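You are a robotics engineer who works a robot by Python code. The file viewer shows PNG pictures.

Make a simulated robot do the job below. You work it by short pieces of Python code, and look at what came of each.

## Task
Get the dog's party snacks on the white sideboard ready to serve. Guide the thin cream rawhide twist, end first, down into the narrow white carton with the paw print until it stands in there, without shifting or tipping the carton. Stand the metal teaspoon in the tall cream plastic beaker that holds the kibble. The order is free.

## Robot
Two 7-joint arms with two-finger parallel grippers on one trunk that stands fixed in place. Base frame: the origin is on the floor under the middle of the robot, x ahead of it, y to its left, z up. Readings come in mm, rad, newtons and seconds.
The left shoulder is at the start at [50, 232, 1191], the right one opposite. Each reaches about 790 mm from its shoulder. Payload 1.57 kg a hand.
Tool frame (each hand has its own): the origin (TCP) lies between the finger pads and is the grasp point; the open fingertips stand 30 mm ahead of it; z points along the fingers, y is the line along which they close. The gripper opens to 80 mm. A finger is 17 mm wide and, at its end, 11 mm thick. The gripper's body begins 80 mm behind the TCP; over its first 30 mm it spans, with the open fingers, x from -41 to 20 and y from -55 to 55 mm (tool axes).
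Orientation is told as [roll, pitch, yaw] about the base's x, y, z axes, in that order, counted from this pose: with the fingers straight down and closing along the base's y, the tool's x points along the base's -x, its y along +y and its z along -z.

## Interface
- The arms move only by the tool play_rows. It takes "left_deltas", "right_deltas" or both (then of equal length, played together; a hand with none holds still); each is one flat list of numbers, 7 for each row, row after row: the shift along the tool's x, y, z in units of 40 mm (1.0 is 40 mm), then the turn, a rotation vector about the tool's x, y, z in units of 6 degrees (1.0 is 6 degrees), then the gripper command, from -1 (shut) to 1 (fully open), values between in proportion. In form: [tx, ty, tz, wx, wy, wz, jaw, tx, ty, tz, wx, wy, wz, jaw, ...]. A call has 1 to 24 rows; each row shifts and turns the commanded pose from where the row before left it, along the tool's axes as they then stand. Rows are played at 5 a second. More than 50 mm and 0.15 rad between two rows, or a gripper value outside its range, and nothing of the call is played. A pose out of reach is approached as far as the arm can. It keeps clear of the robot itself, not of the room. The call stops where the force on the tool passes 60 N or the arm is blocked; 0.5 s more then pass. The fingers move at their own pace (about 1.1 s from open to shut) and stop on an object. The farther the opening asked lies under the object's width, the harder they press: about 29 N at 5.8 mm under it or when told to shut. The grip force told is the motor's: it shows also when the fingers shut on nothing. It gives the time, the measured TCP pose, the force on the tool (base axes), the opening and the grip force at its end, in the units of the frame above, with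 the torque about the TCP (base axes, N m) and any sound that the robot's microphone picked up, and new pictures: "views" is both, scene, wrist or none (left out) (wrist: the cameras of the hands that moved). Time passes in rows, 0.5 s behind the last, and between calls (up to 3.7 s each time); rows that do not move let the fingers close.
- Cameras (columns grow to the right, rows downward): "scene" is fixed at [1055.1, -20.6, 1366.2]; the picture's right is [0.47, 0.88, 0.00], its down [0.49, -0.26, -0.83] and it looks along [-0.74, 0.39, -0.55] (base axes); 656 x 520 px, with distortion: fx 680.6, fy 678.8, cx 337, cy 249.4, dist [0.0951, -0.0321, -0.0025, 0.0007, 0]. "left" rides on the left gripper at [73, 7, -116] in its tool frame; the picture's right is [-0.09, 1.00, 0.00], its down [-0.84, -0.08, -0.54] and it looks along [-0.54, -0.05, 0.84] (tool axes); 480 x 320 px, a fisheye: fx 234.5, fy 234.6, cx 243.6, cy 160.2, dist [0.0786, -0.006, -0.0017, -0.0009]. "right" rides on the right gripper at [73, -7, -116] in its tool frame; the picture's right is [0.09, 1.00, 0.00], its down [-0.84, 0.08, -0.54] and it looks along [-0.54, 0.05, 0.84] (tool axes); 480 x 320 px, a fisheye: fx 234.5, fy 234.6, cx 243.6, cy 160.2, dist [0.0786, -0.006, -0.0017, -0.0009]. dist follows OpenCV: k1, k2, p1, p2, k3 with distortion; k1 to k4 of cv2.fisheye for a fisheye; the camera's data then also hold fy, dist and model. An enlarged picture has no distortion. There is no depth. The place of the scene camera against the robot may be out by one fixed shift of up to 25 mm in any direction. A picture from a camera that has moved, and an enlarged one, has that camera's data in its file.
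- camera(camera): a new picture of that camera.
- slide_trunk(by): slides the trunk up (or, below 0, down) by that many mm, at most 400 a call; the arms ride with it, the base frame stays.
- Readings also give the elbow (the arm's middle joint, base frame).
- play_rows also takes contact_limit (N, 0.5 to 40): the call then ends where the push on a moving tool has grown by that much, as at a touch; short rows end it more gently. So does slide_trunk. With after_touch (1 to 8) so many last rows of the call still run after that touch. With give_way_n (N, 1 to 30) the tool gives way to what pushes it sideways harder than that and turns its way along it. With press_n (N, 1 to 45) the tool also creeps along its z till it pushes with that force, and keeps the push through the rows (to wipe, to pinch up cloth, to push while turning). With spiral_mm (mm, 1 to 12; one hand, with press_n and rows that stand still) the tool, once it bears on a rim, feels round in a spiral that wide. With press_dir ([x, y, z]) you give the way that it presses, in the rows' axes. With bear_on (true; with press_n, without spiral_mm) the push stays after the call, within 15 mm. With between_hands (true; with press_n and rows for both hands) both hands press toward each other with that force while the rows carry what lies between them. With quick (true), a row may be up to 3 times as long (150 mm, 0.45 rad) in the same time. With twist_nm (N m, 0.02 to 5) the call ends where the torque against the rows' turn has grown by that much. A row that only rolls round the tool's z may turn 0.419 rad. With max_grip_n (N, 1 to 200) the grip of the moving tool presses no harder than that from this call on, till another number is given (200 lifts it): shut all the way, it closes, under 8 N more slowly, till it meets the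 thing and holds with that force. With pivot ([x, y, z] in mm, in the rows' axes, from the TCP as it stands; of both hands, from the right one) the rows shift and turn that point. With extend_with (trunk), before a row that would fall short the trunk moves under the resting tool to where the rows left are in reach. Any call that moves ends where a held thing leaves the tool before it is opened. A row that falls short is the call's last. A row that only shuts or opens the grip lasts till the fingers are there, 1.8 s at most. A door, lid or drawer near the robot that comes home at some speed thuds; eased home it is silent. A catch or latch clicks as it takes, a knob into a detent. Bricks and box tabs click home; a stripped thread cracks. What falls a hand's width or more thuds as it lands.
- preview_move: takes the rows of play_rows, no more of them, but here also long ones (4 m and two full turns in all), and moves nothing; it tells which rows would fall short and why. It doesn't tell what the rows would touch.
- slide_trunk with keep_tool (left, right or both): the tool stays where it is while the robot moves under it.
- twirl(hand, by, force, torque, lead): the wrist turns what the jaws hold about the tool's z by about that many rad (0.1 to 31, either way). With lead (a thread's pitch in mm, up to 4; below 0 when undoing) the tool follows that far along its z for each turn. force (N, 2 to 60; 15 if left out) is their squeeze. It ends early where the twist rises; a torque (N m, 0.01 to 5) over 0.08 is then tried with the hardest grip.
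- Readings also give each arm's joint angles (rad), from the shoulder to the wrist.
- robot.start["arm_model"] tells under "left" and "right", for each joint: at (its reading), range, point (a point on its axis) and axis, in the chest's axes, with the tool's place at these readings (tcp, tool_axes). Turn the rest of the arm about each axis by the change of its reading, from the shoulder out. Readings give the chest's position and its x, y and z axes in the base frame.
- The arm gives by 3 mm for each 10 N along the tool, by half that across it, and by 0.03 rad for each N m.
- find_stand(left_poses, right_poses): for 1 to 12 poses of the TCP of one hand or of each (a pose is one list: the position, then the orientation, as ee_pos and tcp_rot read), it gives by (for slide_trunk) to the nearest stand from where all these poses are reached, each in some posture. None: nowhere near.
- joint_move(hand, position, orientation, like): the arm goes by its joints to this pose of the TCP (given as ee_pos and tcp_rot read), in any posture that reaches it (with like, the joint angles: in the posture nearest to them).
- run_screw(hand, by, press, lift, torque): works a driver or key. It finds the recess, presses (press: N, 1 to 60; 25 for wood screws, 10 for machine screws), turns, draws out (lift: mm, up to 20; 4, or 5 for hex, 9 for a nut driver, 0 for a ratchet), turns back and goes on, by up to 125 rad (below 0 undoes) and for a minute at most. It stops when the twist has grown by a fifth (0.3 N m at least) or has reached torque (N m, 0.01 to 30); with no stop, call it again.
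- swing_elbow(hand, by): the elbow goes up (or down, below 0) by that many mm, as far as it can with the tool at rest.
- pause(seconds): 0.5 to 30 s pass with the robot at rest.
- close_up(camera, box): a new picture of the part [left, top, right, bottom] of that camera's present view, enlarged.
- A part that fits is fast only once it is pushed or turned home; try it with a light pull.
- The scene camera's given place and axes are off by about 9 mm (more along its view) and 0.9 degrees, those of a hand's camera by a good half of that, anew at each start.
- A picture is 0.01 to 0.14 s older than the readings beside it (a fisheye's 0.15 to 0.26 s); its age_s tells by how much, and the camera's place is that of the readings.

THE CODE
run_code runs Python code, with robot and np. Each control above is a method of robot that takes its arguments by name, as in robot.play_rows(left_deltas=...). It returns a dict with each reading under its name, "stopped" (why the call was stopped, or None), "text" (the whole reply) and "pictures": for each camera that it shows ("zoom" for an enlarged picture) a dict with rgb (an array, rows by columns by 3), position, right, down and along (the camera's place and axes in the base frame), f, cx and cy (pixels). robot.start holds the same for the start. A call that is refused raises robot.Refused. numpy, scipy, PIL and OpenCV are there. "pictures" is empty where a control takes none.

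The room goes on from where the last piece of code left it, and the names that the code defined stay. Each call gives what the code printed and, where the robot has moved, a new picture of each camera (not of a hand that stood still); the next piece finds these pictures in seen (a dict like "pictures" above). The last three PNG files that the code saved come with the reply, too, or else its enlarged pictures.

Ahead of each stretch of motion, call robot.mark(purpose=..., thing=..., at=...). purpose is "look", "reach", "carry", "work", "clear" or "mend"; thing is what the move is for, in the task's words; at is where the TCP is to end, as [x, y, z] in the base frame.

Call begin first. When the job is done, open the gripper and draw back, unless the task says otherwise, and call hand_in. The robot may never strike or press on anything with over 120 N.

Request:
begin()

```text
The code runs in /workdir/runs/start0.
time: 0.0
left_ee_pos: [327.5, 344.8, 1078.2]
left_tcp_rot: [0.001, -0.001, 0.001]
left_force: [0.1, -0.3, -0.1]
left_moment: [0.01, 0.03, -0.03]
left_grip_width: 80.1
left_gripper_force: 0.2
left_joint angles: [-0.227, 1.92, 0.412, 2.133, 1.946, -1.529, 0.667]
left_elbow: [91.3, 506.7, 1293.6]
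right_ee_pos: [408.9, 43.9, 1110.6]
right_tcp_rot: [0.0, 0.001, 0.001]
right_force: [-0.5, 0.6, 0.1]
right_moment: [0.02, -0.01, -0.01]
right_grip_width: 79.9
right_gripper_force: 0.1
right_joint angles: [1.834, 0.049, -1.464, 1.389, -1.33, 1.731, -1.768]
right_elbow: [331.9, -228.8, 1270.8]
trunk travel left (down, up): [-360.0, 83.0]
chest position: [-0.5, -0.4, 1191.9]
chest axes: [[1.0, 0.0, 0.0], [0.0, 1.0, 0.0], [0.0, 0.0, 1.0]]
at 0 s; pictures: scene, right, left
```

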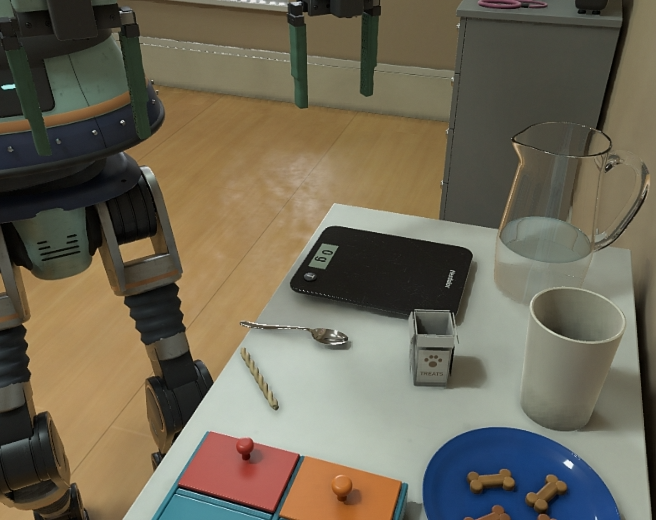

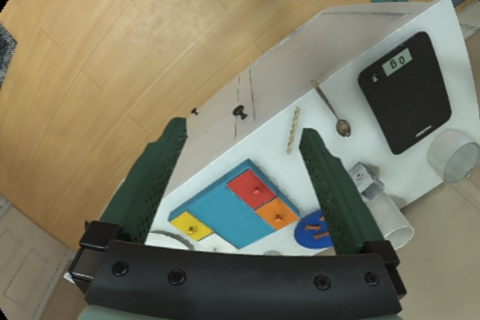

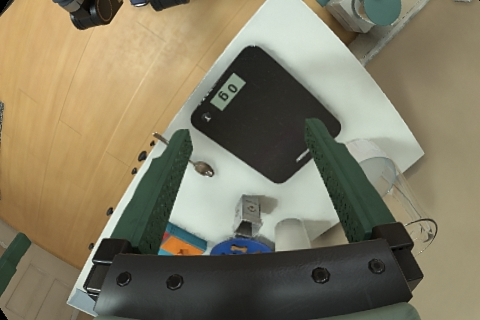

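```python
import os, json, cv2
from PIL import Image
s=robot.start
print(s.keys())
for k,v in s.items():
    if k not in('pictures','text'): print(k,v)
for n,p in s['pictures'].items():
    print(n,{k:v for k,v in p.items() if k!='rgb'})
a=robot.close_up(camera='scene',box=[225,295,375,425])
b=robot.close_up(camera='scene',box=[385,295,495,400])
c=robot.close_up(camera='scene',box=[480,270,656,440])
print({k:v for k,v in a['pictures']['zoom'].items() if k!='rgb'}, a['pictures']['zoom']['rgb'].shape)
print(a['text'])
```

```text
dict_keys(['stopped', 'text', 'time', 'left_ee_pos', 'left_tcp_rot', 'left_force', 'left_moment', 'left_grip_width', 'left_gripper_force', 'left_joint angles', 'left_elbow', 'right_ee_pos', 'right_tcp_rot', 'right_force', 'right_moment', 'right_grip_width', 'right_gripper_force', 'right_joint angles', 'right_elbow', 'trunk travel left (down, up)', 'chest position', 'chest axes', 'pictures', 'arm_model'])
stopped None
time 0.0
left_ee_pos [327.5, 344.8, 1078.2]
left_tcp_rot [0.001, -0.001, 0.001]
left_force [0.1, -0.3, -0.1]
left_moment [0.01, 0.03, -0.03]
left_grip_width 80.1
left_gripper_force 0.2
left_joint angles [-0.227, 1.92, 0.412, 2.133, 1.946, -1.529, 0.667]
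left_elbow [91.3, 506.7, 1293.6]
right_ee_pos [408.9, 43.9, 1110.6]
right_tcp_rot [0.0, 0.001, 0.001]
right_force [-0.5, 0.6, 0.1]
right_moment [0.02, -0.01, -0.01]
right_grip_width 79.9
right_gripper_force 0.1
right_joint angles [1.834, 0.049, -1.464, 1.389, -1.33, 1.731, -1.768]
right_elbow [331.9, -228.8, 1270.8]
trunk travel left (down, up) [-360.0, 83.0]
chest position [-0.5, -0.4, 1191.9]
chest axes [[1.0, 0.0, 0.0], [0.0, 1.0, 0.0], [0.0, 0.0, 1.0]]
arm_model {'left': {'at': [-0.22742, 1.91916, 0.41225, 2.13349, 1.94639, -1.52856, 0.66741], 'range': [[-1.15192, 2.96706], [-0.40143, 2.56563], [-2.56563, 2.56563], [0.03491, 2.51327], [-2.86234, 2.86234], [-2.00713, 2.00713], [-3.00197, 3.00197]], 'point': [[50.0, 167.7, 0.0], [50.0, 232.1, 0.0], [56.8, 315.1, 29.4], [92.2, 506.2, 101.2], [175.6, 464.3, 104.7], [327.9, 344.7, 96.5], [327.9, 344.7, 41.5]], 'axis': [[0.0, -1.0, 0.0], [0.9742, 0.0, -0.2255], [-0.077, -0.9399, -0.3326], [0.1961, 0.3128, -0.9294], [-0.7858, 0.6171, 0.0419], [-0.6176, -0.7865, -0.0003], [-0.0005, 0.0, 1.0]], 'slides': [False, False, False, False, False, False, False], 'tcp': [328.0, 344.7, -113.5], 'tool_axes': [[-1.0, -0.0016, -0.0005], [-0.0016, 1.0, 0.0], [0.0005, 0.0, -1.0]]}, 'right': {'at': [1.83469, 0.04974, -1.46381, 1.38981, -1.32977, 1.73224, -1.76784], 'range': [[-1.15192, 2.96706], [-0.40143, 2.56563], [-2.56563, 2.56563], [0.03491, 2.51327], [-2.86234, 2.86234], [-2.00713, 2.00713], [-3.00197, 3.00197]], 'point': [[50.0, -167.7, 0.0], [50.0, -232.1, 0.0], [135.2, -236.5, 23.0], [334.3, -226.9, 79.1], [370.9, -143.1, 98.4], [408.3, 44.4, 129.6], [408.3, 44.4, 74.6]], 'axis': [[0.0, -1.0, 0.0], [0.2609, 0.0, -0.9654], [0.9642, -0.0497, 0.2606], [-0.2645, -0.1066, 0.9585], [0.1931, 0.9679, 0.1609], [-0.9807, 0.1956, 0.0001], [-0.0001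, 0.0002, -1.0]], 'slides': [False, False, False, False, False, False, False], 'tcp': [408.3, 44.5, -80.4], 'tool_axes': [[-1.0, -0.0001, 0.0001], [-0.0001, 1.0, 0.0002], [-0.0001, 0.0002, -1.0]]}}
scene {'position': array([1055.1,  -20.6, 1366.2]), 'right': array([0.4658, 0.8849, 0.    ]), 'down': array([ 0.4876, -0.2567, -0.8345]), 'along': array([-0.7384,  0.3887, -0.551 ]), 'f': 680.6, 'cx': 337.0, 'cy': 249.4, 'fy': 678.8, 'dist': array([ 0.0951, -0.0321, -0.0025,  0.0007,  0.    ]), 'model': 'radial', 'age_s': 0.098}
right {'position': array([ 335.4,   36.9, 1226.8]), 'right': array([-9.190e-02,  9.957e-01,  6.000e-04]), 'down': array([0.8374, 0.077 , 0.5411]), 'along': array([ 0.5387,  0.0503, -0.841 ]), 'f': 234.5, 'cx': 243.6, 'cy': 160.2, 'fy': 234.6, 'dist': array([ 0.0786, -0.006 , -0.0017, -0.0009]), 'model': 'fisheye', 'age_s': 0.186}
left {'position': array([ 253.3,  349.6, 1192.4]), 'right': array([ 9.140e-02,  9.958e-01, -9.000e-04]), 'down': array([ 0.8373, -0.0764,  0.5415]), 'along': array([ 0.5391, -0.0502, -0.8407]), 'f': 234.5, 'cx': 243.6, 'cy': 160.2, 'fy': 234.6, 'dist': array([ 0.0786, -0.006 , -0.0017, -0.0009]), 'model': 'fisheye', 'age_s': 0.194}
{'position': array([1055.1,  -20.6, 1366.2]), 'right': array([0.4658, 0.8849, 0.    ]), 'down': array([ 0.4876, -0.2567, -0.8345]), 'along': array([-0.7384,  0.3887, -0.551 ]), 'f': 2734.3, 'cx': 476.1, 'cy': -183.4, 'age_s': 0.098} (521, 656, 3)
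4.02 times; it has an f, cx and cy of its own
at 0 s; pictures: 002_zoom.png, 003_zoom.png, 004_zoom.png
```

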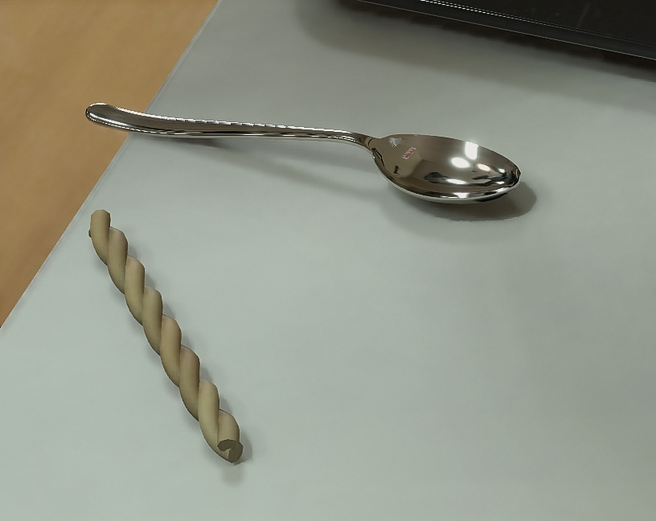

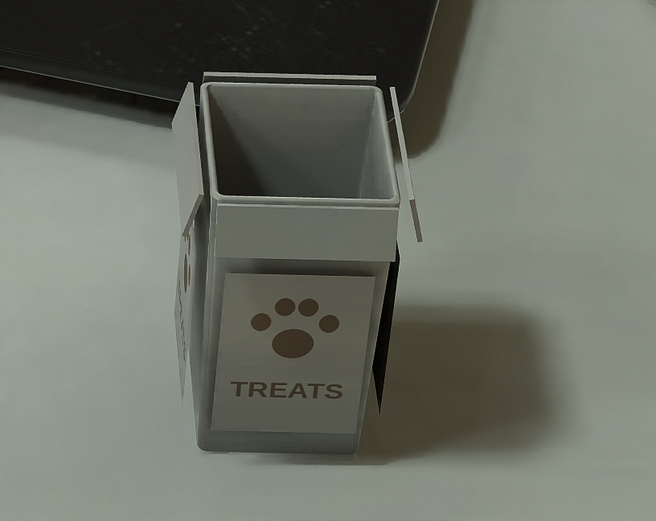

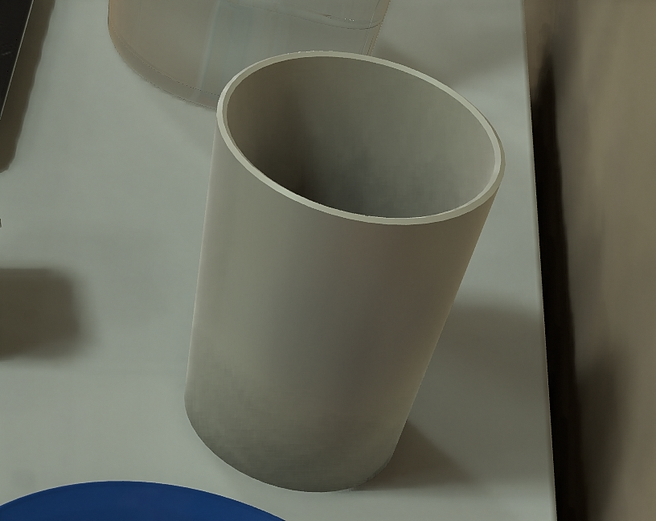

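```python
Z={}
Z['s_items']=a['pictures']['zoom'];Z['s_carton']=b['pictures']['zoom'];Z['s_beaker']=c['pictures']['zoom']
def cu(name,cam,box):
    r=robot.close_up(camera=cam,box=box); Z[name]=r['pictures']['zoom']; print(name,r['text'].splitlines()[0], Z[name]['rgb'].shape); return Z[name]
cu('r_items','right',[265,70,385,165])
cu('r_cont','right',[330,150,440,255])
cu('l_cont','left',[210,180,330,260])
for k in ('r_items','r_cont','l_cont'): print({kk:v for kk,v in Z[k].items() if kk!='rgb'})
```

```text
r_items 3.38 times; it has an f, cx and cy of its own (480, 480, 3)
r_cont 2.89 times; it has an f, cx and cy of its own (480, 480, 3)
l_cont 3.71 times; it has an f, cx and cy of its own (480, 480, 3)
{'position': array([ 335.4,   36.9, 1226.8]), 'right': array([-9.190e-02,  9.957e-01,  6.000e-04]), 'down': array([0.8374, 0.077 , 0.5411]), 'along': array([ 0.5387,  0.0503, -0.841 ]), 'f': 793.6, 'cx': -72.9, 'cy': 407.1, 'age_s': 0.186}
{'position': array([ 335.4,   36.9, 1226.8]), 'right': array([-9.190e-02,  9.957e-01,  6.000e-04]), 'down': array([0.8374, 0.077 , 0.5411]), 'along': array([ 0.5387,  0.0503, -0.841 ]), 'f': 677.6, 'cx': -259.1, 'cy': 79.7, 'age_s': 0.186}
{'position': array([ 253.3,  349.6, 1192.4]), 'right': array([ 9.140e-02,  9.958e-01, -9.000e-04]), 'down': array([ 0.8373, -0.0764,  0.5415]), 'along': array([ 0.5391, -0.0502, -0.8407]), 'f': 869.1, 'cx': 131.0, 'cy': 1.6, 'age_s': 0.194}
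at 0 s; pictures: 005_zoom.png, 006_zoom.png, 007_zoom.png
```

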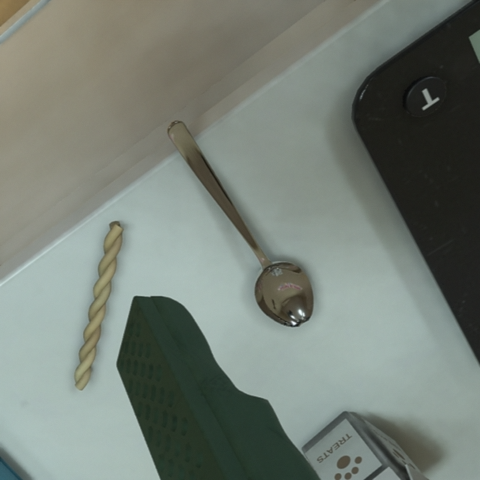

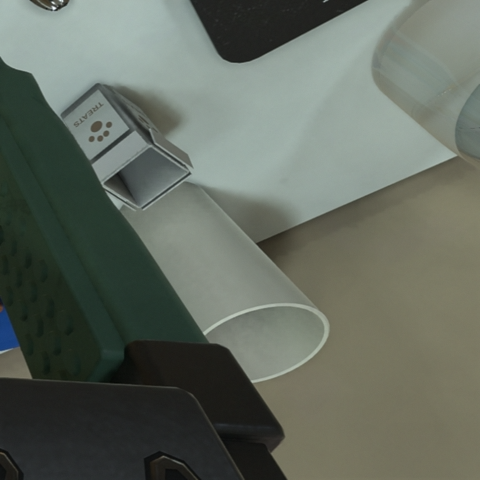

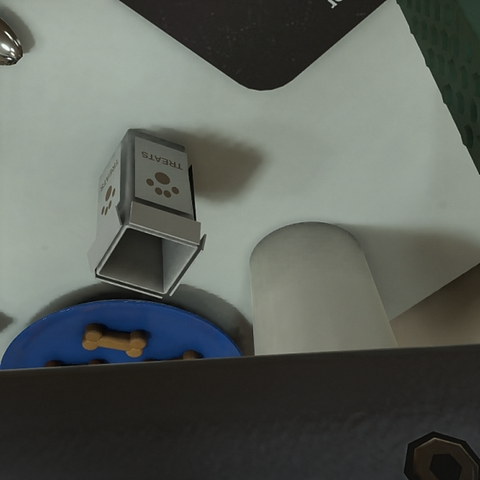

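```python
def ray(p,u,v):
    m=p.get('model')
    fx=p['f'];fy=p.get('fy',fx)
    K=np.array([[fx,0,p['cx']],[0,fy,p['cy']],[0,0,1.]])
    pt=np.array([[[u,v]]],float)
    if m=='fisheye': x,y=cv2.fisheye.undistortPoints(pt,K,np.array(p['dist'],float))[0,0]
    elif m=='radial': x,y=cv2.undistortPoints(pt,K,np.array(p['dist'],float))[0,0]
    else: x,y=(u-p['cx'])/fx,(v-p['cy'])/fy
    d=x*np.array(p['right'])+y*np.array(p['down'])+np.array(p['along'])
    return np.array(p['position'],float),d/np.linalg.norm(d)
def proj(p,P):
    P=np.atleast_2d(np.array(P,float))
    R=np.array([p['right'],p['down'],p['along']]);q=(P-p['position'])@R.T
    fx=p['f'];fy=p.get('fy',fx);m=p.get('model')
    K=np.array([[fx,0,p['cx']],[0,fy,p['cy']],[0,0,1.]])
    if m=='fisheye': return cv2.fisheye.projectPoints(q[None],np.zeros(3),np.zeros(3),K,np.array(p['dist'],float))[0][0]
    if m=='radial': return cv2.projectPoints(q,np.zeros(3),np.zeros(3),K,np.array(p['dist'],float))[0][:,0]
    return np.c_[q[:,0]/q[:,2]*fx+p['cx'],q[:,1]/q[:,2]*fy+p['cy']]
def tri(*obs):
    A=np.zeros((3,3));b=np.zeros(3);rs=[ray(*o) for o in obs]
    for o,d in rs:
        M=np.eye(3)-np.outer(d,d);A+=M;b+=M@o
    P=np.linalg.solve(A,b)
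    return P.round(1),[round(float(np.linalg.norm(np.cross(P-o,d))),1) for o,d in rs]
def onz(p,u,v,z):
    o,d=ray(p,u,v);return o+d*(z-o[2])/d[2]
np.set_printoptions(suppress=True,precision=3)
print('twist A',tri((Z['s_items'],99,220),(Z['r_items'],116,226)))
print('twist B',tri((Z['s_items'],230,451),(Z['r_items'],81,385)))
print('spoon end',tri((Z['s_items'],87,110),(Z['r_items'],174,122)))
print('spoon tip',tri((Z['s_items'],520,175),(Z['r_items'],299,325)))
print('spoon neck',tri((Z['s_items'],372,143),(Z['r_items'],267,265)))
cu('l_items','left',[140,110,240,195])
cu('s_scale','scene',[280,195,500,330])
cu('r_scale','right',[350,20,480,170])
```

```text
twist A (array([471.6, 155.7, 826.3]), [6.6, 6.6])
twist B (array([570.5, 155.7, 824.1]), [5.1, 5.1])
spoon end (array([417.8, 173. , 822. ]), [5.9, 5.9])
spoon tip (array([517.8, 270.4, 830.5]), [7.5, 7.5])
spoon neck (array([483.9, 239.3, 831. ]), [6.2, 6.2])
l_items 4.49 times; it has an f, cx and cy of its own (480, 480, 3)
s_scale 2.99 times; it has an f, cx and cy of its own (521, 656, 3)
r_scale 1.78 times; it has an f, cx and cy of its own (480, 480, 3)
at 0 s; pictures: 008_zoom.png, 009_zoom.png, 010_zoom.png
```

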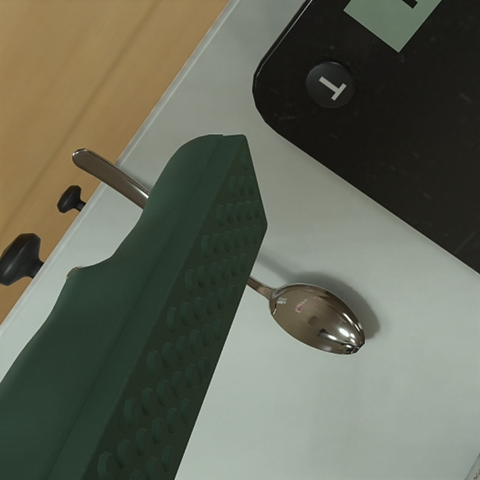

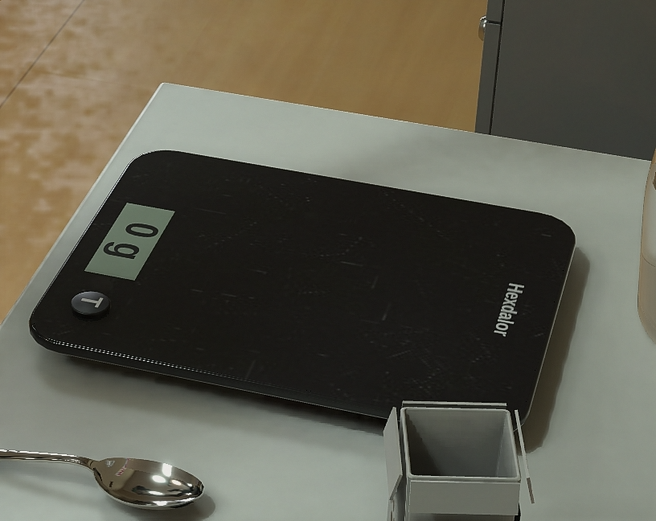

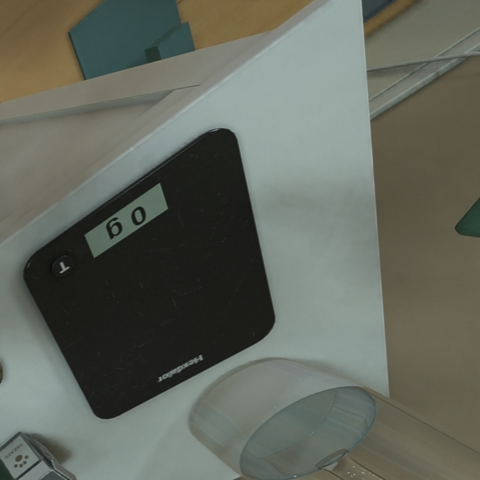

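```python
for n,pts in (('s_carton',[(201,85),(381,88),(399,204),(211,200)]),('l_cont',[(126,224),(201,247),(167,296),(95,275)]),('r_cont',[(149,147),(191,171),(141,210),(100,185)])):
    print(n,[onz(Z[n],*q,900).round() for q in pts])
cu('l_scale','left',[180,35,350,195])
cu('s_lf','scene',[275,0,395,120])
cu('s_rf','scene',[0,20,170,175])
```

```text
s_carton [array([579., 325., 900.]), array([599., 359., 900.]), array([632., 340., 900.]), array([613., 305., 900.])]
l_cont [array([567., 318., 900.]), array([586., 353., 900.]), array([621., 334., 900.]), array([602., 299., 900.])]
r_cont [array([571., 310., 900.]), array([587., 344., 900.]), array([622., 327., 900.]), array([603., 292., 900.])]
l_scale 2.50 times; it has an f, cx and cy of its own (480, 480, 3)
s_lf 4.43 times; it has an f, cx and cy of its own (521, 656, 3)
s_rf 3.40 times; it has an f, cx and cy of its own (521, 656, 3)
at 0 s; pictures: 011_zoom.png, 012_zoom.png, 013_zoom.png
```

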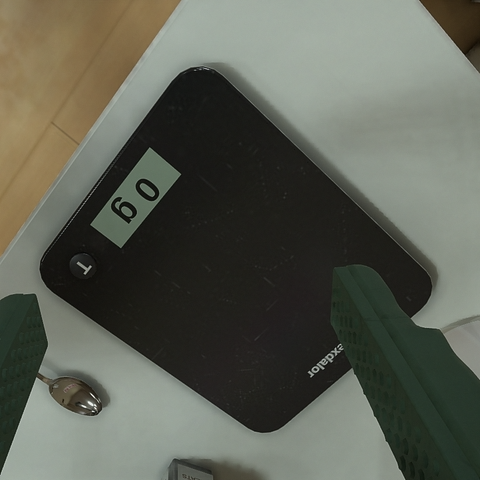

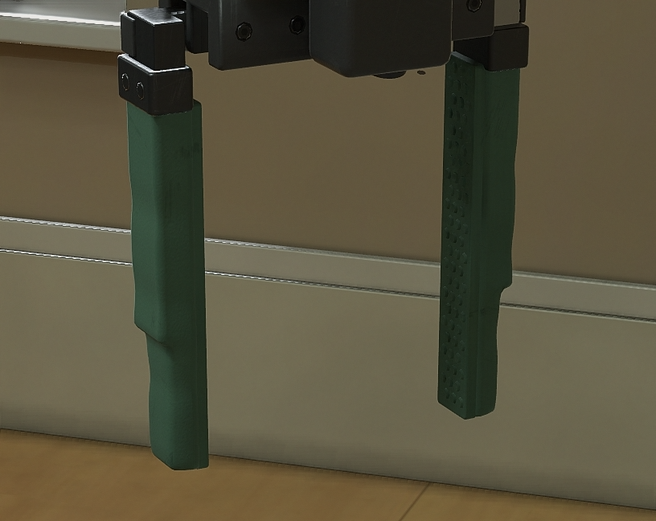

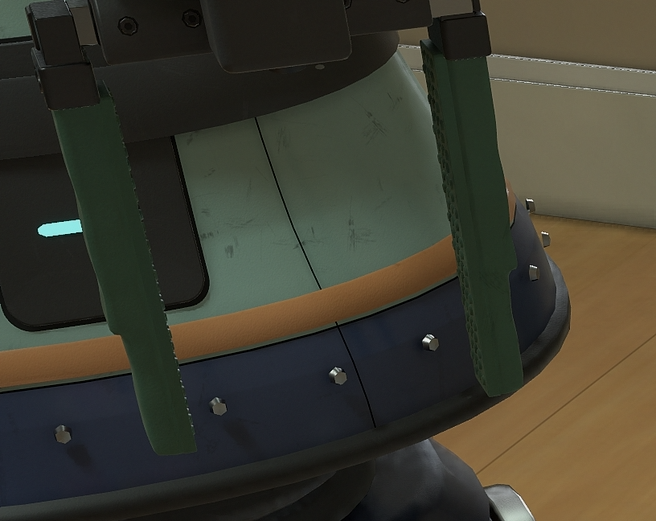

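```python
from scipy.spatial.transform import Rotation as Ro
from scipy.optimize import least_squares
cu('r_f','right',[130,90,250,190])
CAL={k:np.zeros(6) for k in 'slr'}
def corr(p,c):
    R=np.array([p['right'],p['down'],p['along']]).T
    q=dict(p);q['position']=np.array(p['position'])+R@c[:3]
    R2=R@Ro.from_rotvec(c[3:]).as_matrix()
    q['right'],q['down'],q['along']=R2.T
    return q
def C(n): return corr(Z[n],CAL[n[0]])
OBS={
'twA':[('s_items',99,221),('r_items',116,226)],
'twB':[('s_items',230,451),('r_items',81,385)],
'spE':[('s_items',87,109),('r_items',174,122),('l_items',73,154)],
'spT':[('s_items',520,175),('r_items',299,325),('l_items',361,346)],
'spN':[('s_items',372,143),('r_items',267,265),('l_items',273,295)],
'c1':[('s_carton',201,84),('l_cont',126,224),('r_cont',149,147)],
'c2':[('s_carton',381,87),('l_cont',201,247),('r_cont',191,171)],
'c3':[('s_carton',399,204),('l_cont',167,296),('r_cont',141,209)],
'c4':[('s_carton',211,200),('l_cont',95,275)],
'd1':[('s_scale',127,203),('l_scale',150,148),('r_scale',160,183)],
'd2':[('s_scale',175,211),('l_scale',181,175),('r_scale',168,209)],
'd3':[('s_scale',135,280),('l_scale',122,248),('r_scale',94,257)],
'd4':[('s_scale',84,271),('l_scale',90,222),('r_scale',85,234)],
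}
Lp=np.array(s['left_ee_pos']);Rp=np.array(s['right_ee_pos'])
FIX=[('s_lf',438,404,Lp+[-8.5,40,-30]),('s_lf',464,418,Lp+[8.5,40,-30]),('s_lf',208,466,Lp+[8.5,-40,-30]),
('s_rf',475,375,Rp+[-8.5,40,-30]),('s_rf',487,395,Rp+[8.5,40,-30]),('s_rf',196,452,Rp+[8.5,-40,-30]),
('l_items',245,135,Lp+[-8.5,-40,-30]),('l_items',268,228,Lp+[8.5,-40,-30]),('l_scale',333,267,Lp+[-8.5,40,-30]),('l_scale',331,321,Lp+[8.5,40,-30]),
('r_items',134,296,Rp+[-8.5,40,-30]),('r_items',116,365,Rp+[8.5,40,-30])]
for n,u,v,P in FIX: print(n,u,v,proj(Z[n],P).round())
print(proj(Z['r_f'],[Rp+[-8.5,-40,-30],Rp+[8.5,-40,-30]]))
```

```text
r_f 3.68 times; it has an f, cx and cy of its own (480, 480, 3)
s_lf 438 404 [[392. 412.]]
s_lf 464 418 [[420. 431.]]
s_lf 208 466 [[167. 481.]]
s_rf 475 375 [[429. 402.]]
s_rf 487 395 [[442. 424.]]
s_rf 196 452 [[151. 481.]]
l_items 245 135 [[241. 147.]]
l_items 268 228 [[265. 243.]]
l_scale 333 267 [[331. 275.]]
l_scale 331 321 [[328. 332.]]
r_items 134 296 [[129. 303.]]
r_items 116 365 [[111. 375.]]
[[241.022 172.031]
 [244.761 254.481]]
at 0 s; pictures: 014_zoom.png
```

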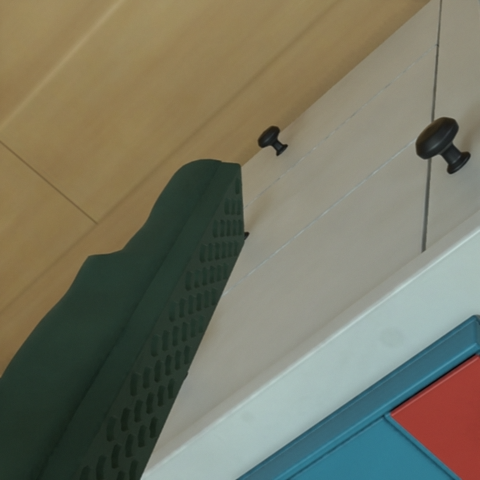

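```python
FIX+=[('r_f',241,164,Rp+[-8.5,-40,-30]),('r_f',245,243,Rp+[8.5,-40,-30])]
def BA(verbose=True):
    names=list(OBS)
    x0=np.r_[np.zeros(18),np.zeros(1),np.concatenate([tri(*[(Z[n],u,v) for n,u,v in OBS[k]])[0] for k in names])]
    def res(x):
        cal={k:x[6*i:6*i+6] for i,k in enumerate('slr')}
        cams={}
        def g(n):
            if n not in cams: cams[n]=corr(Z[n],cal[n[0]])
            return cams[n]
        r=[cal['s'][:3]/15,cal['s'][3:]/0.012]
        for k in 'lr': r+=[cal[k][:3]/3,cal[k][3:]/0.007]
        r.append([x[18]/1.0])
        for n,u,v,P in FIX: r.append((proj(g(n),P+[0,0,-x[18]])[0]-[u,v])/2.5)
        for i,k in enumerate(names):
            P=x[19+3*i:22+3*i]
            for n,u,v in OBS[k]: r.append((proj(g(n),P)[0]-[u,v])/(2.0 if n[0]=='s' else 1.3))
        return np.concatenate(r)
    o=least_squares(res,x0,loss='soft_l1',x_scale='jac')
    for i,k in enumerate('slr'): CAL[k]=o.x[6*i:6*i+6]
    PT={k:o.x[19+3*i:22+3*i] for i,k in enumerate(names)}
    if verbose:
        print(CAL,o.x[18],'rms',np.sqrt(np.mean(o.fun**2)))
        sd=np.sqrt(np.diag(np.linalg.inv(o.jac.T@o.jac)))
        for i,k in enumerate(names): print(k,PT[k].round(1),sd[19+3*i:22+3*i].round(1),[ (proj(C(n),PT[k])[0]-[u,v]).round(1).tolist() for n,u,v in OBS[k]])
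    return PT
PT=BA()
```

```text
{'s': array([-8.462, 11.702, -2.925,  0.008, -0.003, -0.011]), 'l': array([ 0.074,  2.035, -0.002, -0.001, -0.004,  0.003]), 'r': array([-1.119,  1.026,  1.661, -0.003,  0.003,  0.003])} -0.0032382168125644284 rms 0.722974937160196
twA [474.3 150.3 825.4] [1.4 1.  1.6] [[-0.7, 0.4], [0.6, 0.2]]
twB [573.2 150.1 823.4] [1.6 1.2 1.8] [[1.2, -0.6], [-2.0, -0.3]]
spE [420.6 166.8 822.8] [1.3 1.  1.6] [[0.2, -1.3], [-1.5, 0.4], [0.5, -0.4]]
spT [518.2 265.  831.5] [1.6 1.2 1.9] [[-2.7, 2.0], [5.2, -1.5], [0.4, 2.3]]
spN [486.4 233.1 832.6] [1.3 1.  1.6] [[0.8, 0.4], [0.6, 1.2], [-1.2, -0.9]]
c1 [576.7 315.2 895.4] [1.4 1.2 1.8] [[-0.7, 0.8], [0.4, 2.1], [0.8, -1.7]]
c2 [595.1 350.7 895.1] [1.2 1.3 1.8] [[0.2, -0.1], [-0.2, -0.3], [0.0, 0.3]]
c3 [629.7 331.  895.5] [1.4 1.4 2. ] [[1.0, -1.0], [-0.4, -0.9], [-1.5, 0.4]]
c4 [610.9 295.8 895.5] [1.4 1.3 1.9] [[-0.4, 0.1], [0.4, 0.2]]
d1 [327.2 326.9 839.5] [1.3 1.1 1.8] [[0.5, -0.3], [-0.3, -0.4], [-0.1, 0.4]]
d2 [344.2 343.4 839.8] [1.2 1.1 1.8] [[0.0, -0.3], [0.0, -0.2], [-0.2, 0.2]]
d3 [385.8 301.7 838.6] [1.3 1.1 1.7] [[0.1, 0.5], [-0.5, -0.3], [0.6, 0.5]]
d4 [368.  284.7 838. ] [1.3 1.  1.7] [[-0.2, 0.1], [0.2, 0.5], [0.0, -0.7]]
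at 0 s; pictures: none, as the robot has not moved
```

```python
def fitcircle(obs,x0,zfix=None):
    def res(x):
        z=x[2] if zfix is None else zfix
        r=[np.linalg.norm(onz(C(n),u,v,z)[:2]-x[:2])-x[3] for n,pts in obs for u,v in pts]
        if zfix is not None: r.append(x[2]-zfix)
        return r
    o=least_squares(res,x0);return o.x.round(1),np.round(o.fun,1)
rim=[('s_beaker',[(217,110),(240,72),(280,55),(320,51),(400,64),(460,96),(505,160),(490,197),(440,220),(385,224),(320,211),(260,178),(228,143)]),('r_cont',[(205,333),(235,313),(280,303),(315,309),(329,327),(320,350),(290,371),(255,383)])]
print('rim',fitcircle(rim,[720,380,950,45]))
print('base',fitcircle([('s_beaker',[(186,410),(200,440),(240,471),(280,486),(325,491),(365,483),(388,463)]),('l_cont',[(251,255),(270,232),(310,222),(345,230),(360,245)])],[720,380,820,35]))
for q in [(0,329),(131,135),(219,0)]: print('edge',onz(C('s_items'),*q,820))
Z['s0']=s['pictures']['scene'];Z['l0']=s['pictures']['left'];Z['r0']=s['pictures']['right']
for q in [(334,204),(630,250),(650,510),(124,518)]: print('corner',onz(C('s0'),*q,820))
print('carton base',onz(C('s_carton'),198,449,820),onz(C('s_carton'),358,453,820))
cu('s_jug','scene',[470,100,656,320])
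cu('s_tw','scene',[215,340,305,420])
cu('s_sp','scene',[235,300,355,370])
```

```text
rim (array([700.1, 417.9, 944.4,  43.8]), array([-0. , -0. ,  0.2,  0.4,  0.8, -0.2,  0.2,  0.1, -0.2,  0.2,  0.5,
       -0.5, -0.7, -0.5,  1.2,  0.2, -0.7, -0.8, -0.1, -0.3,  0.3]))
base (array([700.3, 417. , 820.5,  35.7]), array([-0.7, -0.1, -0.6, -0.7, -0.2,  0.7,  0.7,  0.5,  1.4,  0.1, -0.4,
       -0.6]))
edge [498.405 111.629 820.   ]
edge [435.695 175.156 820.   ]
edge [384.223 225.906 820.   ]
corner [201.581 409.428 820.   ]
corner [514.535 726.109 820.   ]
corner [834.941 404.738 820.   ]
corner [630.402 -19.67  820.   ]
carton base [608.891 300.076 820.   ] [626.155 331.37  820.   ]
s_jug 2.38 times; it has an f, cx and cy of its own (521, 656, 3)
s_tw 6.53 times; it has an f, cx and cy of its own (521, 656, 3)
s_sp 5.48 times; it has an f, cx and cy of its own (521, 656, 3)
at 0 s; pictures: 015_zoom.png, 016_zoom.png, 017_zoom.png
```

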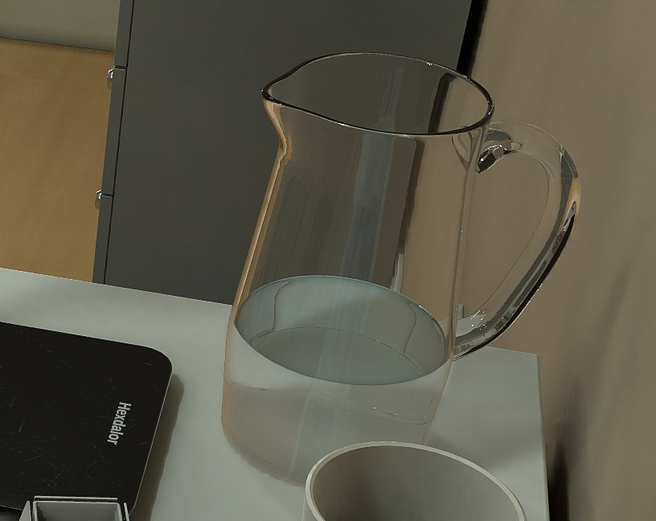

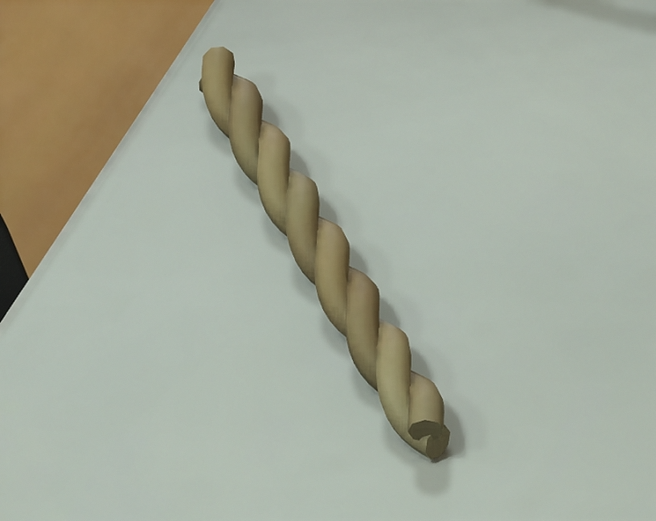

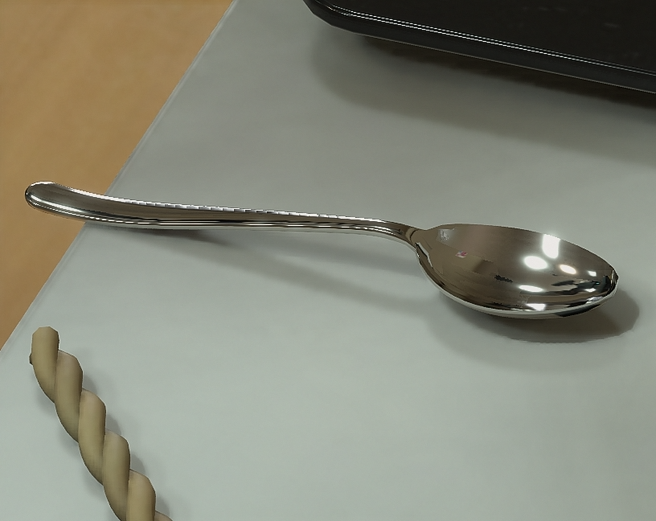

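```python
E=PT['spE'];dS=(PT['spN']-E);dS[2]=0;dS/=np.linalg.norm(dS);nS=np.array([-dS[1],dS[0],0]);print(dS,np.degrees(np.arctan2(dS[1],dS[0])))
def onplane(p,u,v,P0,n):
    o,d=ray(p,u,v);return o+d*((P0-o)@n)/(d@n)
for q in [(26,192),(50,198),(75,205),(100,210),(130,213),(160,215),(200,216),(250,218),(300,222),(350,225),(385,228),(412,236),(617,280)]:
    P=onplane(C('s_sp'),*q,E,nS);print(q,round((P-E)@dS,1),round(P[2],1))
print('box corner',onz(C('s0'),208,432,855),onz(C('s0'),408,484,855),'knob',onz(C('s0'),245,445,875))
print('jug',fitcircle([('s_jug',[(222,420),(235,448),(265,472),(300,485)])],[560,540,820,55]) if 0 else [onz(C('s_jug'),*q,820).round() for q in [(222,420),(265,472),(300,485),(325,430)]])
print([onz(C('s_jug'),385,93,z).round() for z in (1000,1020,1040)])
R0=np.diag([-1.,1,-1])
def rpy2R(r): return Ro.from_euler('xyz',r).as_matrix()@R0
def R2rpy(R): return Ro.from_matrix(R@R0).as_euler('xyz')
K=np.array([0,0,1.])
def Rtool(az,tilt,top=False):
    e=np.array([np.cos(np.radians(az)),np.sin(np.radians(az)),0]);t=np.radians(tilt)
    z=np.sin(t)*e-np.cos(t)*K;x=-np.cos(t)*e-np.sin(t)*K
    if top:x=-x
    return np.c_[x,np.cross(z,x),z]
AM=s['arm_model']['left'];lo,hi=np.array(AM['range']).T
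def FK(q,chest=np.array(s['chest position'])):
    R=np.eye(3);t=np.zeros(3);pts=[]
    for i in range(7):
        p=np.array(AM['point'][i]);a=np.array(AM['axis'][i]);a=a/np.linalg.norm(a)
        pts.append(R@p+t+chest)
        Ri=Ro.from_rotvec(a*(q[i]-AM['at'][i])).as_matrix()
        t=t+R@(p-Ri@p);R=R@Ri
    return R@np.array(AM['tcp'])+t+chest,R@np.array(AM['tool_axes']).T,np.array(pts)
def IK(P,R,q0):
    def f(q):
        p,r,_=FK(q);return np.r_[(p-P),300*Ro.from_matrix(r@R.T).as_rotvec(),2*(q-q0)]
    o=least_squares(f,np.clip(q0,lo+1e-3,hi-1e-3),bounds=(lo,hi));return o.x,np.linalg.norm(o.fun[:6])
q=np.array(AM['at'])
for P,R in [([420,166,846],Rtool(45,35)),([690,415,962],Rtool(16,45,True)),([563,150,851],Rtool(0,0,True)),([585,323,920],Rtool(0,78,True))]:
    q,e=IK(np.array(P,float),R,q);print(q,round(e,1),FK(q)[2][[3,5]].round())
    print(robot.find_stand(left_poses=[list(map(float,P))+R2rpy(R).tolist()])['text'])
```

```text
[0.705 0.709 0.   ] 45.18398341303542
(26, 192) -0.4 821.5
(50, 198) 5.5 821.2
(75, 205) 11.6 820.7
(100, 210) 17.7 820.8
(130, 213) 25.1 821.9
(160, 215) 32.4 823.1
(200, 216) 42.2 825.3
(250, 218) 54.2 827.8
(300, 222) 66.1 829.7
(350, 225) 77.9 831.9
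(385, 228) 86.1 833.2
(412, 236) 92.4 832.5
(617, 280) 139.2 832.3
box corner [601.62   69.752 855.   ] [738.358 207.815 855.   ] knob [649.491  90.294 875.   ]
jug [array([483., 510., 820.]), array([533., 500., 820.]), array([551., 510., 820.]), array([517., 557., 820.])]
[array([ 470.,  601., 1000.]), array([ 503.,  566., 1020.]), array([ 536.,  531., 1040.])]
[-1.152  2.566  0.663  2.194  1.    -1.119  2.517] 97.8 [[ 288.  382. 1281.]
 [ 325.  174. 1088.]]
by: 0.0
[-1.152  2.566  0.196  1.127  2.862 -0.079  3.002] 53.5 [[ 285.  389. 1275.]
 [ 516.  425. 1111.]]
by: -100.0
[-1.152  2.566  0.405  1.493  2.733 -0.543  3.002] 165.9 [[ 287.  385. 1277.]
 [ 480.  315. 1079.]]
by: -100.0
[-1.152  2.566  0.117  1.832  2.721  1.05   2.876] 39.8 [[ 284.  390. 1275.]
 [ 372.  333. 1009.]]
by: 0.0
at 0 s; pictures: scene
```

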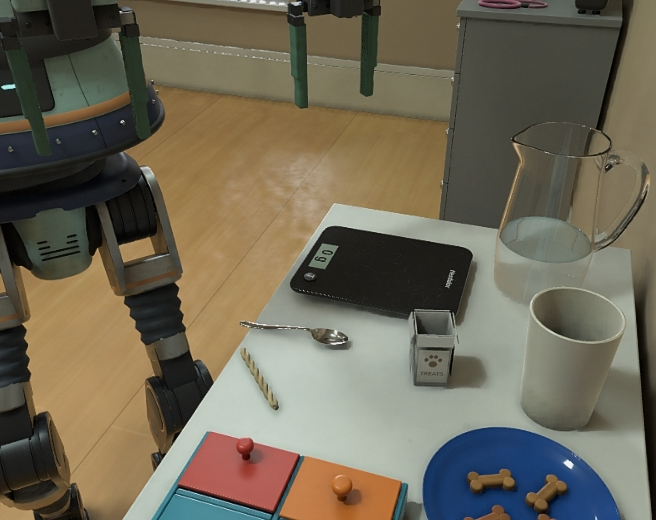

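```python
CH=np.array(s['chest position'])
PTS=np.array(AM['point']);AX=np.array(AM['axis']);AX/=np.linalg.norm(AX,axis=1)[:,None];AT=np.array(AM['at'])
SK=[np.array([[0,-a[2],a[1]],[a[2],0,-a[0]],[-a[1],a[0],0]]) for a in AX];SK2=[k@k for k in SK]
TCP0=np.array(AM['tcp']);TA=np.array(AM['tool_axes']).T
def FK(q,dz=0):
    chest=CH+[0,0,dz]
    R=np.eye(3);t=np.zeros(3);pts=[]
    for i in range(7):
        p=PTS[i];pts.append(R@p+t+chest);a=q[i]-AT[i]
        Ri=np.eye(3)+np.sin(a)*SK[i]+(1-np.cos(a))*SK2[i]
        t=t+R@(p-Ri@p);R=R@Ri
    return R@TCP0+t+chest,R@TA,np.array(pts)
def IK(P,R,q0,dz=0,w=0.5):
    def f(q):
        p,r,_=FK(q,dz);return np.r_[(p-P),300*Ro.from_matrix(r@R.T).as_rotvec(),w*(q-q0)]
    o=least_squares(f,np.clip(q0,lo+1e-3,hi-1e-3),bounds=(lo,hi),max_nfev=60);return o.x,np.linalg.norm(o.fun[:6])
rng=np.random.default_rng(0)
def sols(P,R,dz=0,n=30):
    out=[]
    for _ in range(n):
        q,e=IK(np.array(P,float),R,rng.uniform(lo,hi),dz)
        if e<1: out.append(q)
    out.sort(key=lambda q:FK(q,dz)[2][3][2])
    return out
for dz in (0,-100):
  for P,R in [([420,166,846],Rtool(45,35)),([690,415,962],Rtool(16,45,True)),([563,150,851],Rtool(0,0,True)),([585,323,920],Rtool(0,78,True))]:
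    o=sols(P,R,dz);print(dz,P,len(o))
    for q in o[::max(1,len(o)//6)]: print('   ',q.round(2),FK(q,dz)[2][3].round())
```

```text
0 [420, 166, 846] 12
    [ 0.16  0.   -0.54  1.91 -0.53 -1.85  1.12] [114. 222. 904.]
    [ 0.06 -0.2  -0.38  1.91 -0.72 -1.71  0.93] [ 86. 166. 906.]
    [-0.01 -0.4  -0.24  1.91  2.26  1.55 -2.36] [ 67. 112. 923.]
    [ 0.55  0.39 -1.02  1.91  0.06 -1.98  1.7 ] [203. 328. 959.]
    [ 1.16  0.5  -1.73  1.91 -2.5   1.77 -0.87] [ 294.  356. 1083.]
    [ 1.41  0.43 -2.01  1.91 -2.32  1.62 -0.69] [ 319.  339. 1139.]
0 [690, 415, 962] 18
    [ 0.92  0.1   0.39  1.03 -0.17 -1.14  3.  ] [ 294.  268. 1031.]
    [ 0.98 -0.01  0.61  1.03  2.81  1.11 -0.27] [ 304.  241. 1042.]
    [ 1.23 -0.2   1.21  1.03 -0.72 -0.95  2.55] [ 327.  192. 1100.]
    [ 1.4   0.78 -1.56  1.03 -2.15  0.78  0.79] [ 270.  425. 1155.]
    [ 1.57 -0.2   1.9   1.03 -1.14 -0.67  2.26] [ 342.  190. 1186.]
    [ 1.67 -0.16  2.1   1.03 -1.27 -0.57  2.2 ] [ 343.  201. 1210.]
0 [563, 150, 851] 15
    [ 0.86 -0.24  0.15  0.93  2.86  1.78  0.03] [ 280.  163. 1021.]
    [ 1.07  0.23 -0.98  0.93 -2.23  1.61  0.54] [ 310.  283. 1062.]
    [ 1.24  0.3  -1.4   0.93 -1.87  1.44  0.62] [ 323.  299. 1103.]
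    [ 1.44  0.29 -1.83  0.93  1.65 -1.25 -2.5 ] [ 334.  297. 1149.]
    [ 1.46  0.28 -1.88  0.93 -1.45  1.23  0.64] [ 335.  296. 1154.]
    [ 1.5   0.27 -1.97  0.93 -1.37  1.19  0.64] [ 337.  292. 1162.]
    [ 1.56  0.24 -2.12  0.93 -1.23  1.13  0.62] [ 339.  285. 1177.]
    [ 1.7   0.1  -2.57  0.93 -0.74  0.95  0.48] [ 343.  249. 1214.]
0 [585, 323, 920] 21
    [ 0.16 -0.01  0.31  1.71  0.54 -0.58  2.56] [114. 236. 904.]
    [ 0.22 -0.16  0.46  1.71  0.59 -0.67  2.32] [130. 195. 910.]
    [ 0.3  -0.28  0.61  1.7  -2.53  0.76 -1.02] [148. 160. 923.]
    [ 0.39 -0.39  0.77  1.71  0.6  -0.84  1.97] [168. 133. 940.]
    [ 0.48  0.97 -0.92  1.71 -0.54 -0.59 -1.47] [ 144.  466. 1039.]
    [ 1.02  1.06 -1.64  1.71 -0.61 -0.76 -1.06] [ 187.  479. 1106.]
    [ 1.66  0.83 -2.57  1.71 -0.54 -1.   -0.58] [ 257.  441. 1193.]
-100 [420, 166, 846] 15
    [ 0.25 -0.26 -0.4   2.07  2.35  2.01 -2.41] [138. 149. 823.]
    [ 0.19 -0.4  -0.32  2.07 -0.92 -1.89  0.62] [120. 111. 832.]
    [ 0.19 -0.4  -0.32  2.07 -0.92 -1.89  0.62] [120. 111. 832.]
    [ 1.25  0.53 -1.5   2.07 -2.35  2.01 -0.96] [ 300.  364. 1009.]
    [ 1.25  0.53 -1.5   2.07  0.79 -2.01  2.18] [ 300.  364. 1010.]
    [ 1.7   0.47 -1.98  2.07 -2.04  1.67 -0.71] [ 320.  348. 1119.]
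    [ 1.82  0.41 -2.1   2.07  1.17 -1.56  2.48] [ 320.  334. 1149.]
    [ 2.24  0.01 -2.57  2.07 -1.68  0.98 -0.51] [ 291.  224. 1262.]
-100 [690, 415, 962] 25
    [ 1.09  0.11  0.36  1.08 -0.2  -1.36  3.  ] [317. 272. 975.]
    [ 1.11  0.55 -0.43  1.08 -2.68  1.29  0.33] [286. 380. 995.]
    [ 1.44  0.79 -1.24  1.08 -2.19  1.06  0.62] [ 270.  427. 1069.]
    [ 1.69 -0.25  1.72  1.08 -1.23 -0.87  2.41] [ 338.  179. 1122.]
    [ 1.96 -0.12  2.29  1.08  1.43  0.57 -0.78] [ 327.  212. 1192.]
    [-1.05  2.57  0.48  1.08 -1.31  0.51  0.76] [ 277.  384. 1202.]
    [ 2.02 -0.06  2.44  1.08  1.25  0.48 -0.74] [ 322.  227. 1206.]
-100 [563, 150, 851] 18
    [ 1.   -0.32  0.25  1.06  2.72  2.01 -0.05] [297. 144. 957.]
    [ 1.03 -0.4   0.41  1.06 -0.61 -1.96  3.  ] [294. 124. 967.]
    [ 1.03 -0.4   0.41  1.06 -0.61 -1.96  3.  ] [294. 124. 967.]
    [ 1.16  0.22 -0.81  1.06 -2.28  1.88  0.56] [321. 283. 987.]
    [ 1.33  0.33 -1.2   1.06  1.23 -1.7  -2.48] [ 328.  309. 1031.]
    [ 1.61  0.35 -1.76  1.06  1.69 -1.43 -2.45] [ 333.  315. 1098.]
-100 [585, 323, 920] 25
    [ 0.24  0.18  0.18  1.92  0.33 -0.83  3.  ] [137. 289. 816.]
    [ 0.22  0.39  0.04  1.92  0.28 -0.77 -3.  ] [128. 343. 830.]
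    [ 0.68  1.12 -0.93  1.92 -0.14 -0.7  -1.73] [149. 490. 988.]
    [ 1.31  1.19 -1.7   1.92 -0.25 -0.75 -1.33] [ 173.  497. 1056.]
    [-1.15  2.17  0.55  1.92  2.79  0.87  2.32] [ 216.  469. 1148.]
    [-1.06  2.28  0.39  1.92 -0.36 -0.91 -0.67] [ 231.  451. 1171.]
    [-0.97  2.54  0.13  1.92  2.79  1.01  2.79] [ 262.  396. 1214.]
at 0 s; pictures: none, as the robot has not moved
```

```python
def jaw(w): return float(np.clip(w/40-1,-1,1))
def rows_from(P,R,poses):
    out=[]
    for p,r,w in poses:
        p=np.array(p,float)
        out+=list(R.T@(p-P)/40)+list(np.degrees(Ro.from_matrix(R.T@r).as_rotvec())/6)+[jaw(w)]
        P,R=p,r
    return [float(x) for x in out]
def slerp(Ra,Rb,t): return Ra@Ro.from_rotvec(Ro.from_matrix(Ra.T@Rb).as_rotvec()*t).as_matrix()
def pose(r,h='left'): return np.array(r[h+'_ee_pos']),rpy2R(r[h+'_tcp_rot'])
def Rz(a): return Ro.from_rotvec([0,0,np.radians(a)]).as_matrix()
last=s
PL,RL=pose(s);PR,RR=pose(s,'right')
for sg in (1,-1):
    seq=[([380,200,980],slerp(RL,Rtool(45,35),.6),40),([400,146,896],Rtool(45,35),30),([420,166,846],Rtool(45,35),30),([420,166,920],Rtool(45,35),30),
     ([500,240,1040],Rtool(40,40)@Rz(60*sg),30),([590,330,1100],Rtool(30,43)@Rz(120*sg),30),([680,410,1110],Rtool(25,48,True),30),([680,410,962],Rtool(25,48,True),30),
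     ([640,380,1020],Rtool(25,48,True),30),([563,150,920],Rtool(0,0,True),30),([563,150,851],Rtool(0,0,True),30),([563,150,920],Rtool(0,0,True),30),([585,323,1020],Rtool(0,78,True),30),([585,323,920],Rtool(0,78,True),30)]
    rs=[([380,-170,1110],RR,80)]*len(seq)
    r=robot.preview_move(left_deltas=rows_from(PL,RL,seq),right_deltas=rows_from(PR,RR,rs))
    print(sg,r['text'],r.keys())
```

```text
1 left hand would fall short: row 2, 3, 4, 5, 8, 10, 11, 12, 13, 14 (row 2: joint 1, 2 at its end (1 is at the shoulder); short by 75.0 mm and 0.297 rad; another posture of the arm reaches the last pose; with extend_with the robot looks for a place from which the rows are in reach) dict_keys(['stopped', 'text', 'left hand would fall short', 'pictures'])
-1 left hand would fall short: row 2, 3, 4, 5, 6, 7, 8, 9, 10, 11, 12, 13, 14 (row 2: joint 1, 2 at its end (1 is at the shoulder); short by 75.0 mm and 0.297 rad; another posture of the arm reaches the last pose; with extend_with the robot looks for a place from which the rows are in reach) dict_keys(['stopped', 'text', 'left hand would fall short', 'pictures'])
at 0 s; pictures: scene
```

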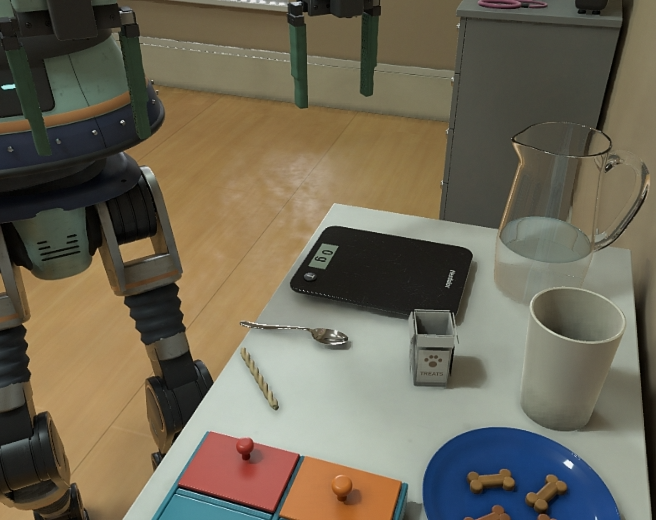

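```python
Rg=Rtool(45.2,35)
ZT=819.5
corner=np.r_[E[:2],ZT-7]+dS*3
Pg=corner-Rg@np.array([8.5,0,30]);print('grasp TCP',Pg)
Ppre=Pg+np.array([-12,-12,85])
for q0 in ([0.9,0.5,-1.4,1.91,0.4,-1.85,2.0],[1.16,0.5,-1.73,1.91,0.64,-1.77,2.27],[1.45,0.45,-2.0,1.91,0.85,-1.6,2.45]):
    q1,e=IK(Ppre,Rg,np.array(q0));print(q1.round(3),e)
    for t in np.linspace(0,1,9):
        p,r,pts=FK(AT+(q1-AT)*t);print('  ',p.round(),r[:,2].round(2),'elbow',pts[3].round(),'wrist',pts[5].round())
cu('r_sp','right',[300,72,345,117])
cu('s_sp2','scene',[232,305,282,345])
```

```text
grasp TCP [415.449 161.683 841.95 ]
[ 1.235  0.478 -1.567  2.07   0.784 -2.007  2.274] 0.0020171472361541734
   [ 328.  344. 1078.] [ 0.  0. -1.] elbow [  92.  506. 1293.] wrist [ 327.  344. 1288.]
   [ 318.  380. 1041.] [-0.02 -0.02 -1.  ] elbow [  72.  522. 1244.] wrist [ 322.  383. 1251.]
   [312. 386. 996.] [-0.05 -0.04 -1.  ] elbow [  70.  526. 1190.] wrist [ 323.  395. 1205.]
   [314. 366. 952.] [-0.09 -0.05 -0.99] elbow [  87.  520. 1139.] wrist [ 334.  377. 1161.]
   [325. 328. 919.] [-0.12 -0.03 -0.99] elbow [ 121.  502. 1097.] wrist [ 349.  333. 1127.]
   [341. 280. 900.] [-0.1   0.05 -0.99] elbow [ 166.  475. 1071.] wrist [ 361.  269. 1108.]
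   [360. 231. 895.] [-0.01  0.17 -0.99] elbow [ 216.  439. 1064.] wrist [ 361.  196. 1102.]
   [381. 187. 905.] [ 0.16  0.3  -0.94] elbow [ 265.  397. 1075.] wrist [ 347.  124. 1102.]
   [403. 150. 927.] [ 0.4   0.41 -0.82] elbow [ 305.  350. 1103.] wrist [ 319.   64. 1099.]
[ 1.272  0.478 -1.604  2.07   0.813 -1.983  2.3  ] 0.0004430132819426834
   [ 328.  344. 1078.] [ 0.  0. -1.] elbow [  92.  506. 1293.] wrist [ 327.  344. 1288.]
   [ 318.  379. 1041.] [-0.02 -0.02 -1.  ] elbow [  71.  522. 1244.] wrist [ 321.  383. 1251.]
   [312. 384. 996.] [-0.05 -0.05 -1.  ] elbow [  70.  526. 1190.] wrist [ 323.  395. 1205.]
   [315. 362. 952.] [-0.09 -0.07 -0.99] elbow [  88.  520. 1139.] wrist [ 334.  376. 1161.]
   [325. 323. 919.] [-0.12 -0.04 -0.99] elbow [ 122.  502. 1098.] wrist [ 350.  331. 1128.]
   [341. 275. 901.] [-0.1   0.04 -0.99] elbow [ 168.  475. 1074.] wrist [ 361.  267. 1110.]
   [360. 227. 896.] [-0.01  0.16 -0.99] elbow [ 219.  439. 1068.] wrist [ 362.  194. 1104.]
   [381. 184. 905.] [ 0.16  0.29 -0.94] elbow [ 268.  396. 1081.] wrist [ 346.  122. 1103.]
   [403. 150. 927.] [ 0.4   0.41 -0.82] elbow [ 308.  349. 1111.] wrist [ 319.   64. 1099.]
[ 1.562  0.43  -1.9    2.07   1.02  -1.766  2.474] 0.00037946649644202645
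   [ 328.  344. 1078.] [ 0.  0. -1.] elbow [  92.  506. 1293.] wrist [ 327.  344. 1288.]
   [ 319.  372. 1040.] [-0.01 -0.06 -1.  ] elbow [  70.  522. 1242.] wrist [ 320.  386. 1250.]
   [316. 365. 995.] [-0.04 -0.14 -0.99] elbow [  71.  526. 1186.] wrist [ 324.  394. 1203.]
   [322. 330. 954.] [-0.07 -0.18 -0.98] elbow [  96.  518. 1136.] wrist [ 338.  368. 1160.]
   [334. 278. 926.] [-0.1  -0.17 -0.98] elbow [ 139.  498. 1102.] wrist [ 356.  314. 1131.]
   [345. 224. 911.] [-0.1  -0.09 -0.99] elbow [ 193.  468. 1089.] wrist [ 366.  242. 1119.]
   [357. 180. 906.] [-0.02  0.06 -1.  ] elbow [ 248.  430. 1100.] wrist [ 360.  168. 1115.]
   [375. 155. 910.] [ 0.16  0.24 -0.96] elbow [ 294.  386. 1133.] wrist [ 341.  105. 1111.]
   [403. 150. 927.] [ 0.4   0.41 -0.82] elbow [ 325.  337. 1183.] wrist [ 319.   64. 1099.]
r_sp 7.64 times; it has an f, cx and cy of its own (480, 480, 3)
s_sp2 13.00 times; it has an f, cx and cy of its own (521, 656, 3)
at 0 s; pictures: 026_zoom.png, 027_zoom.png
```

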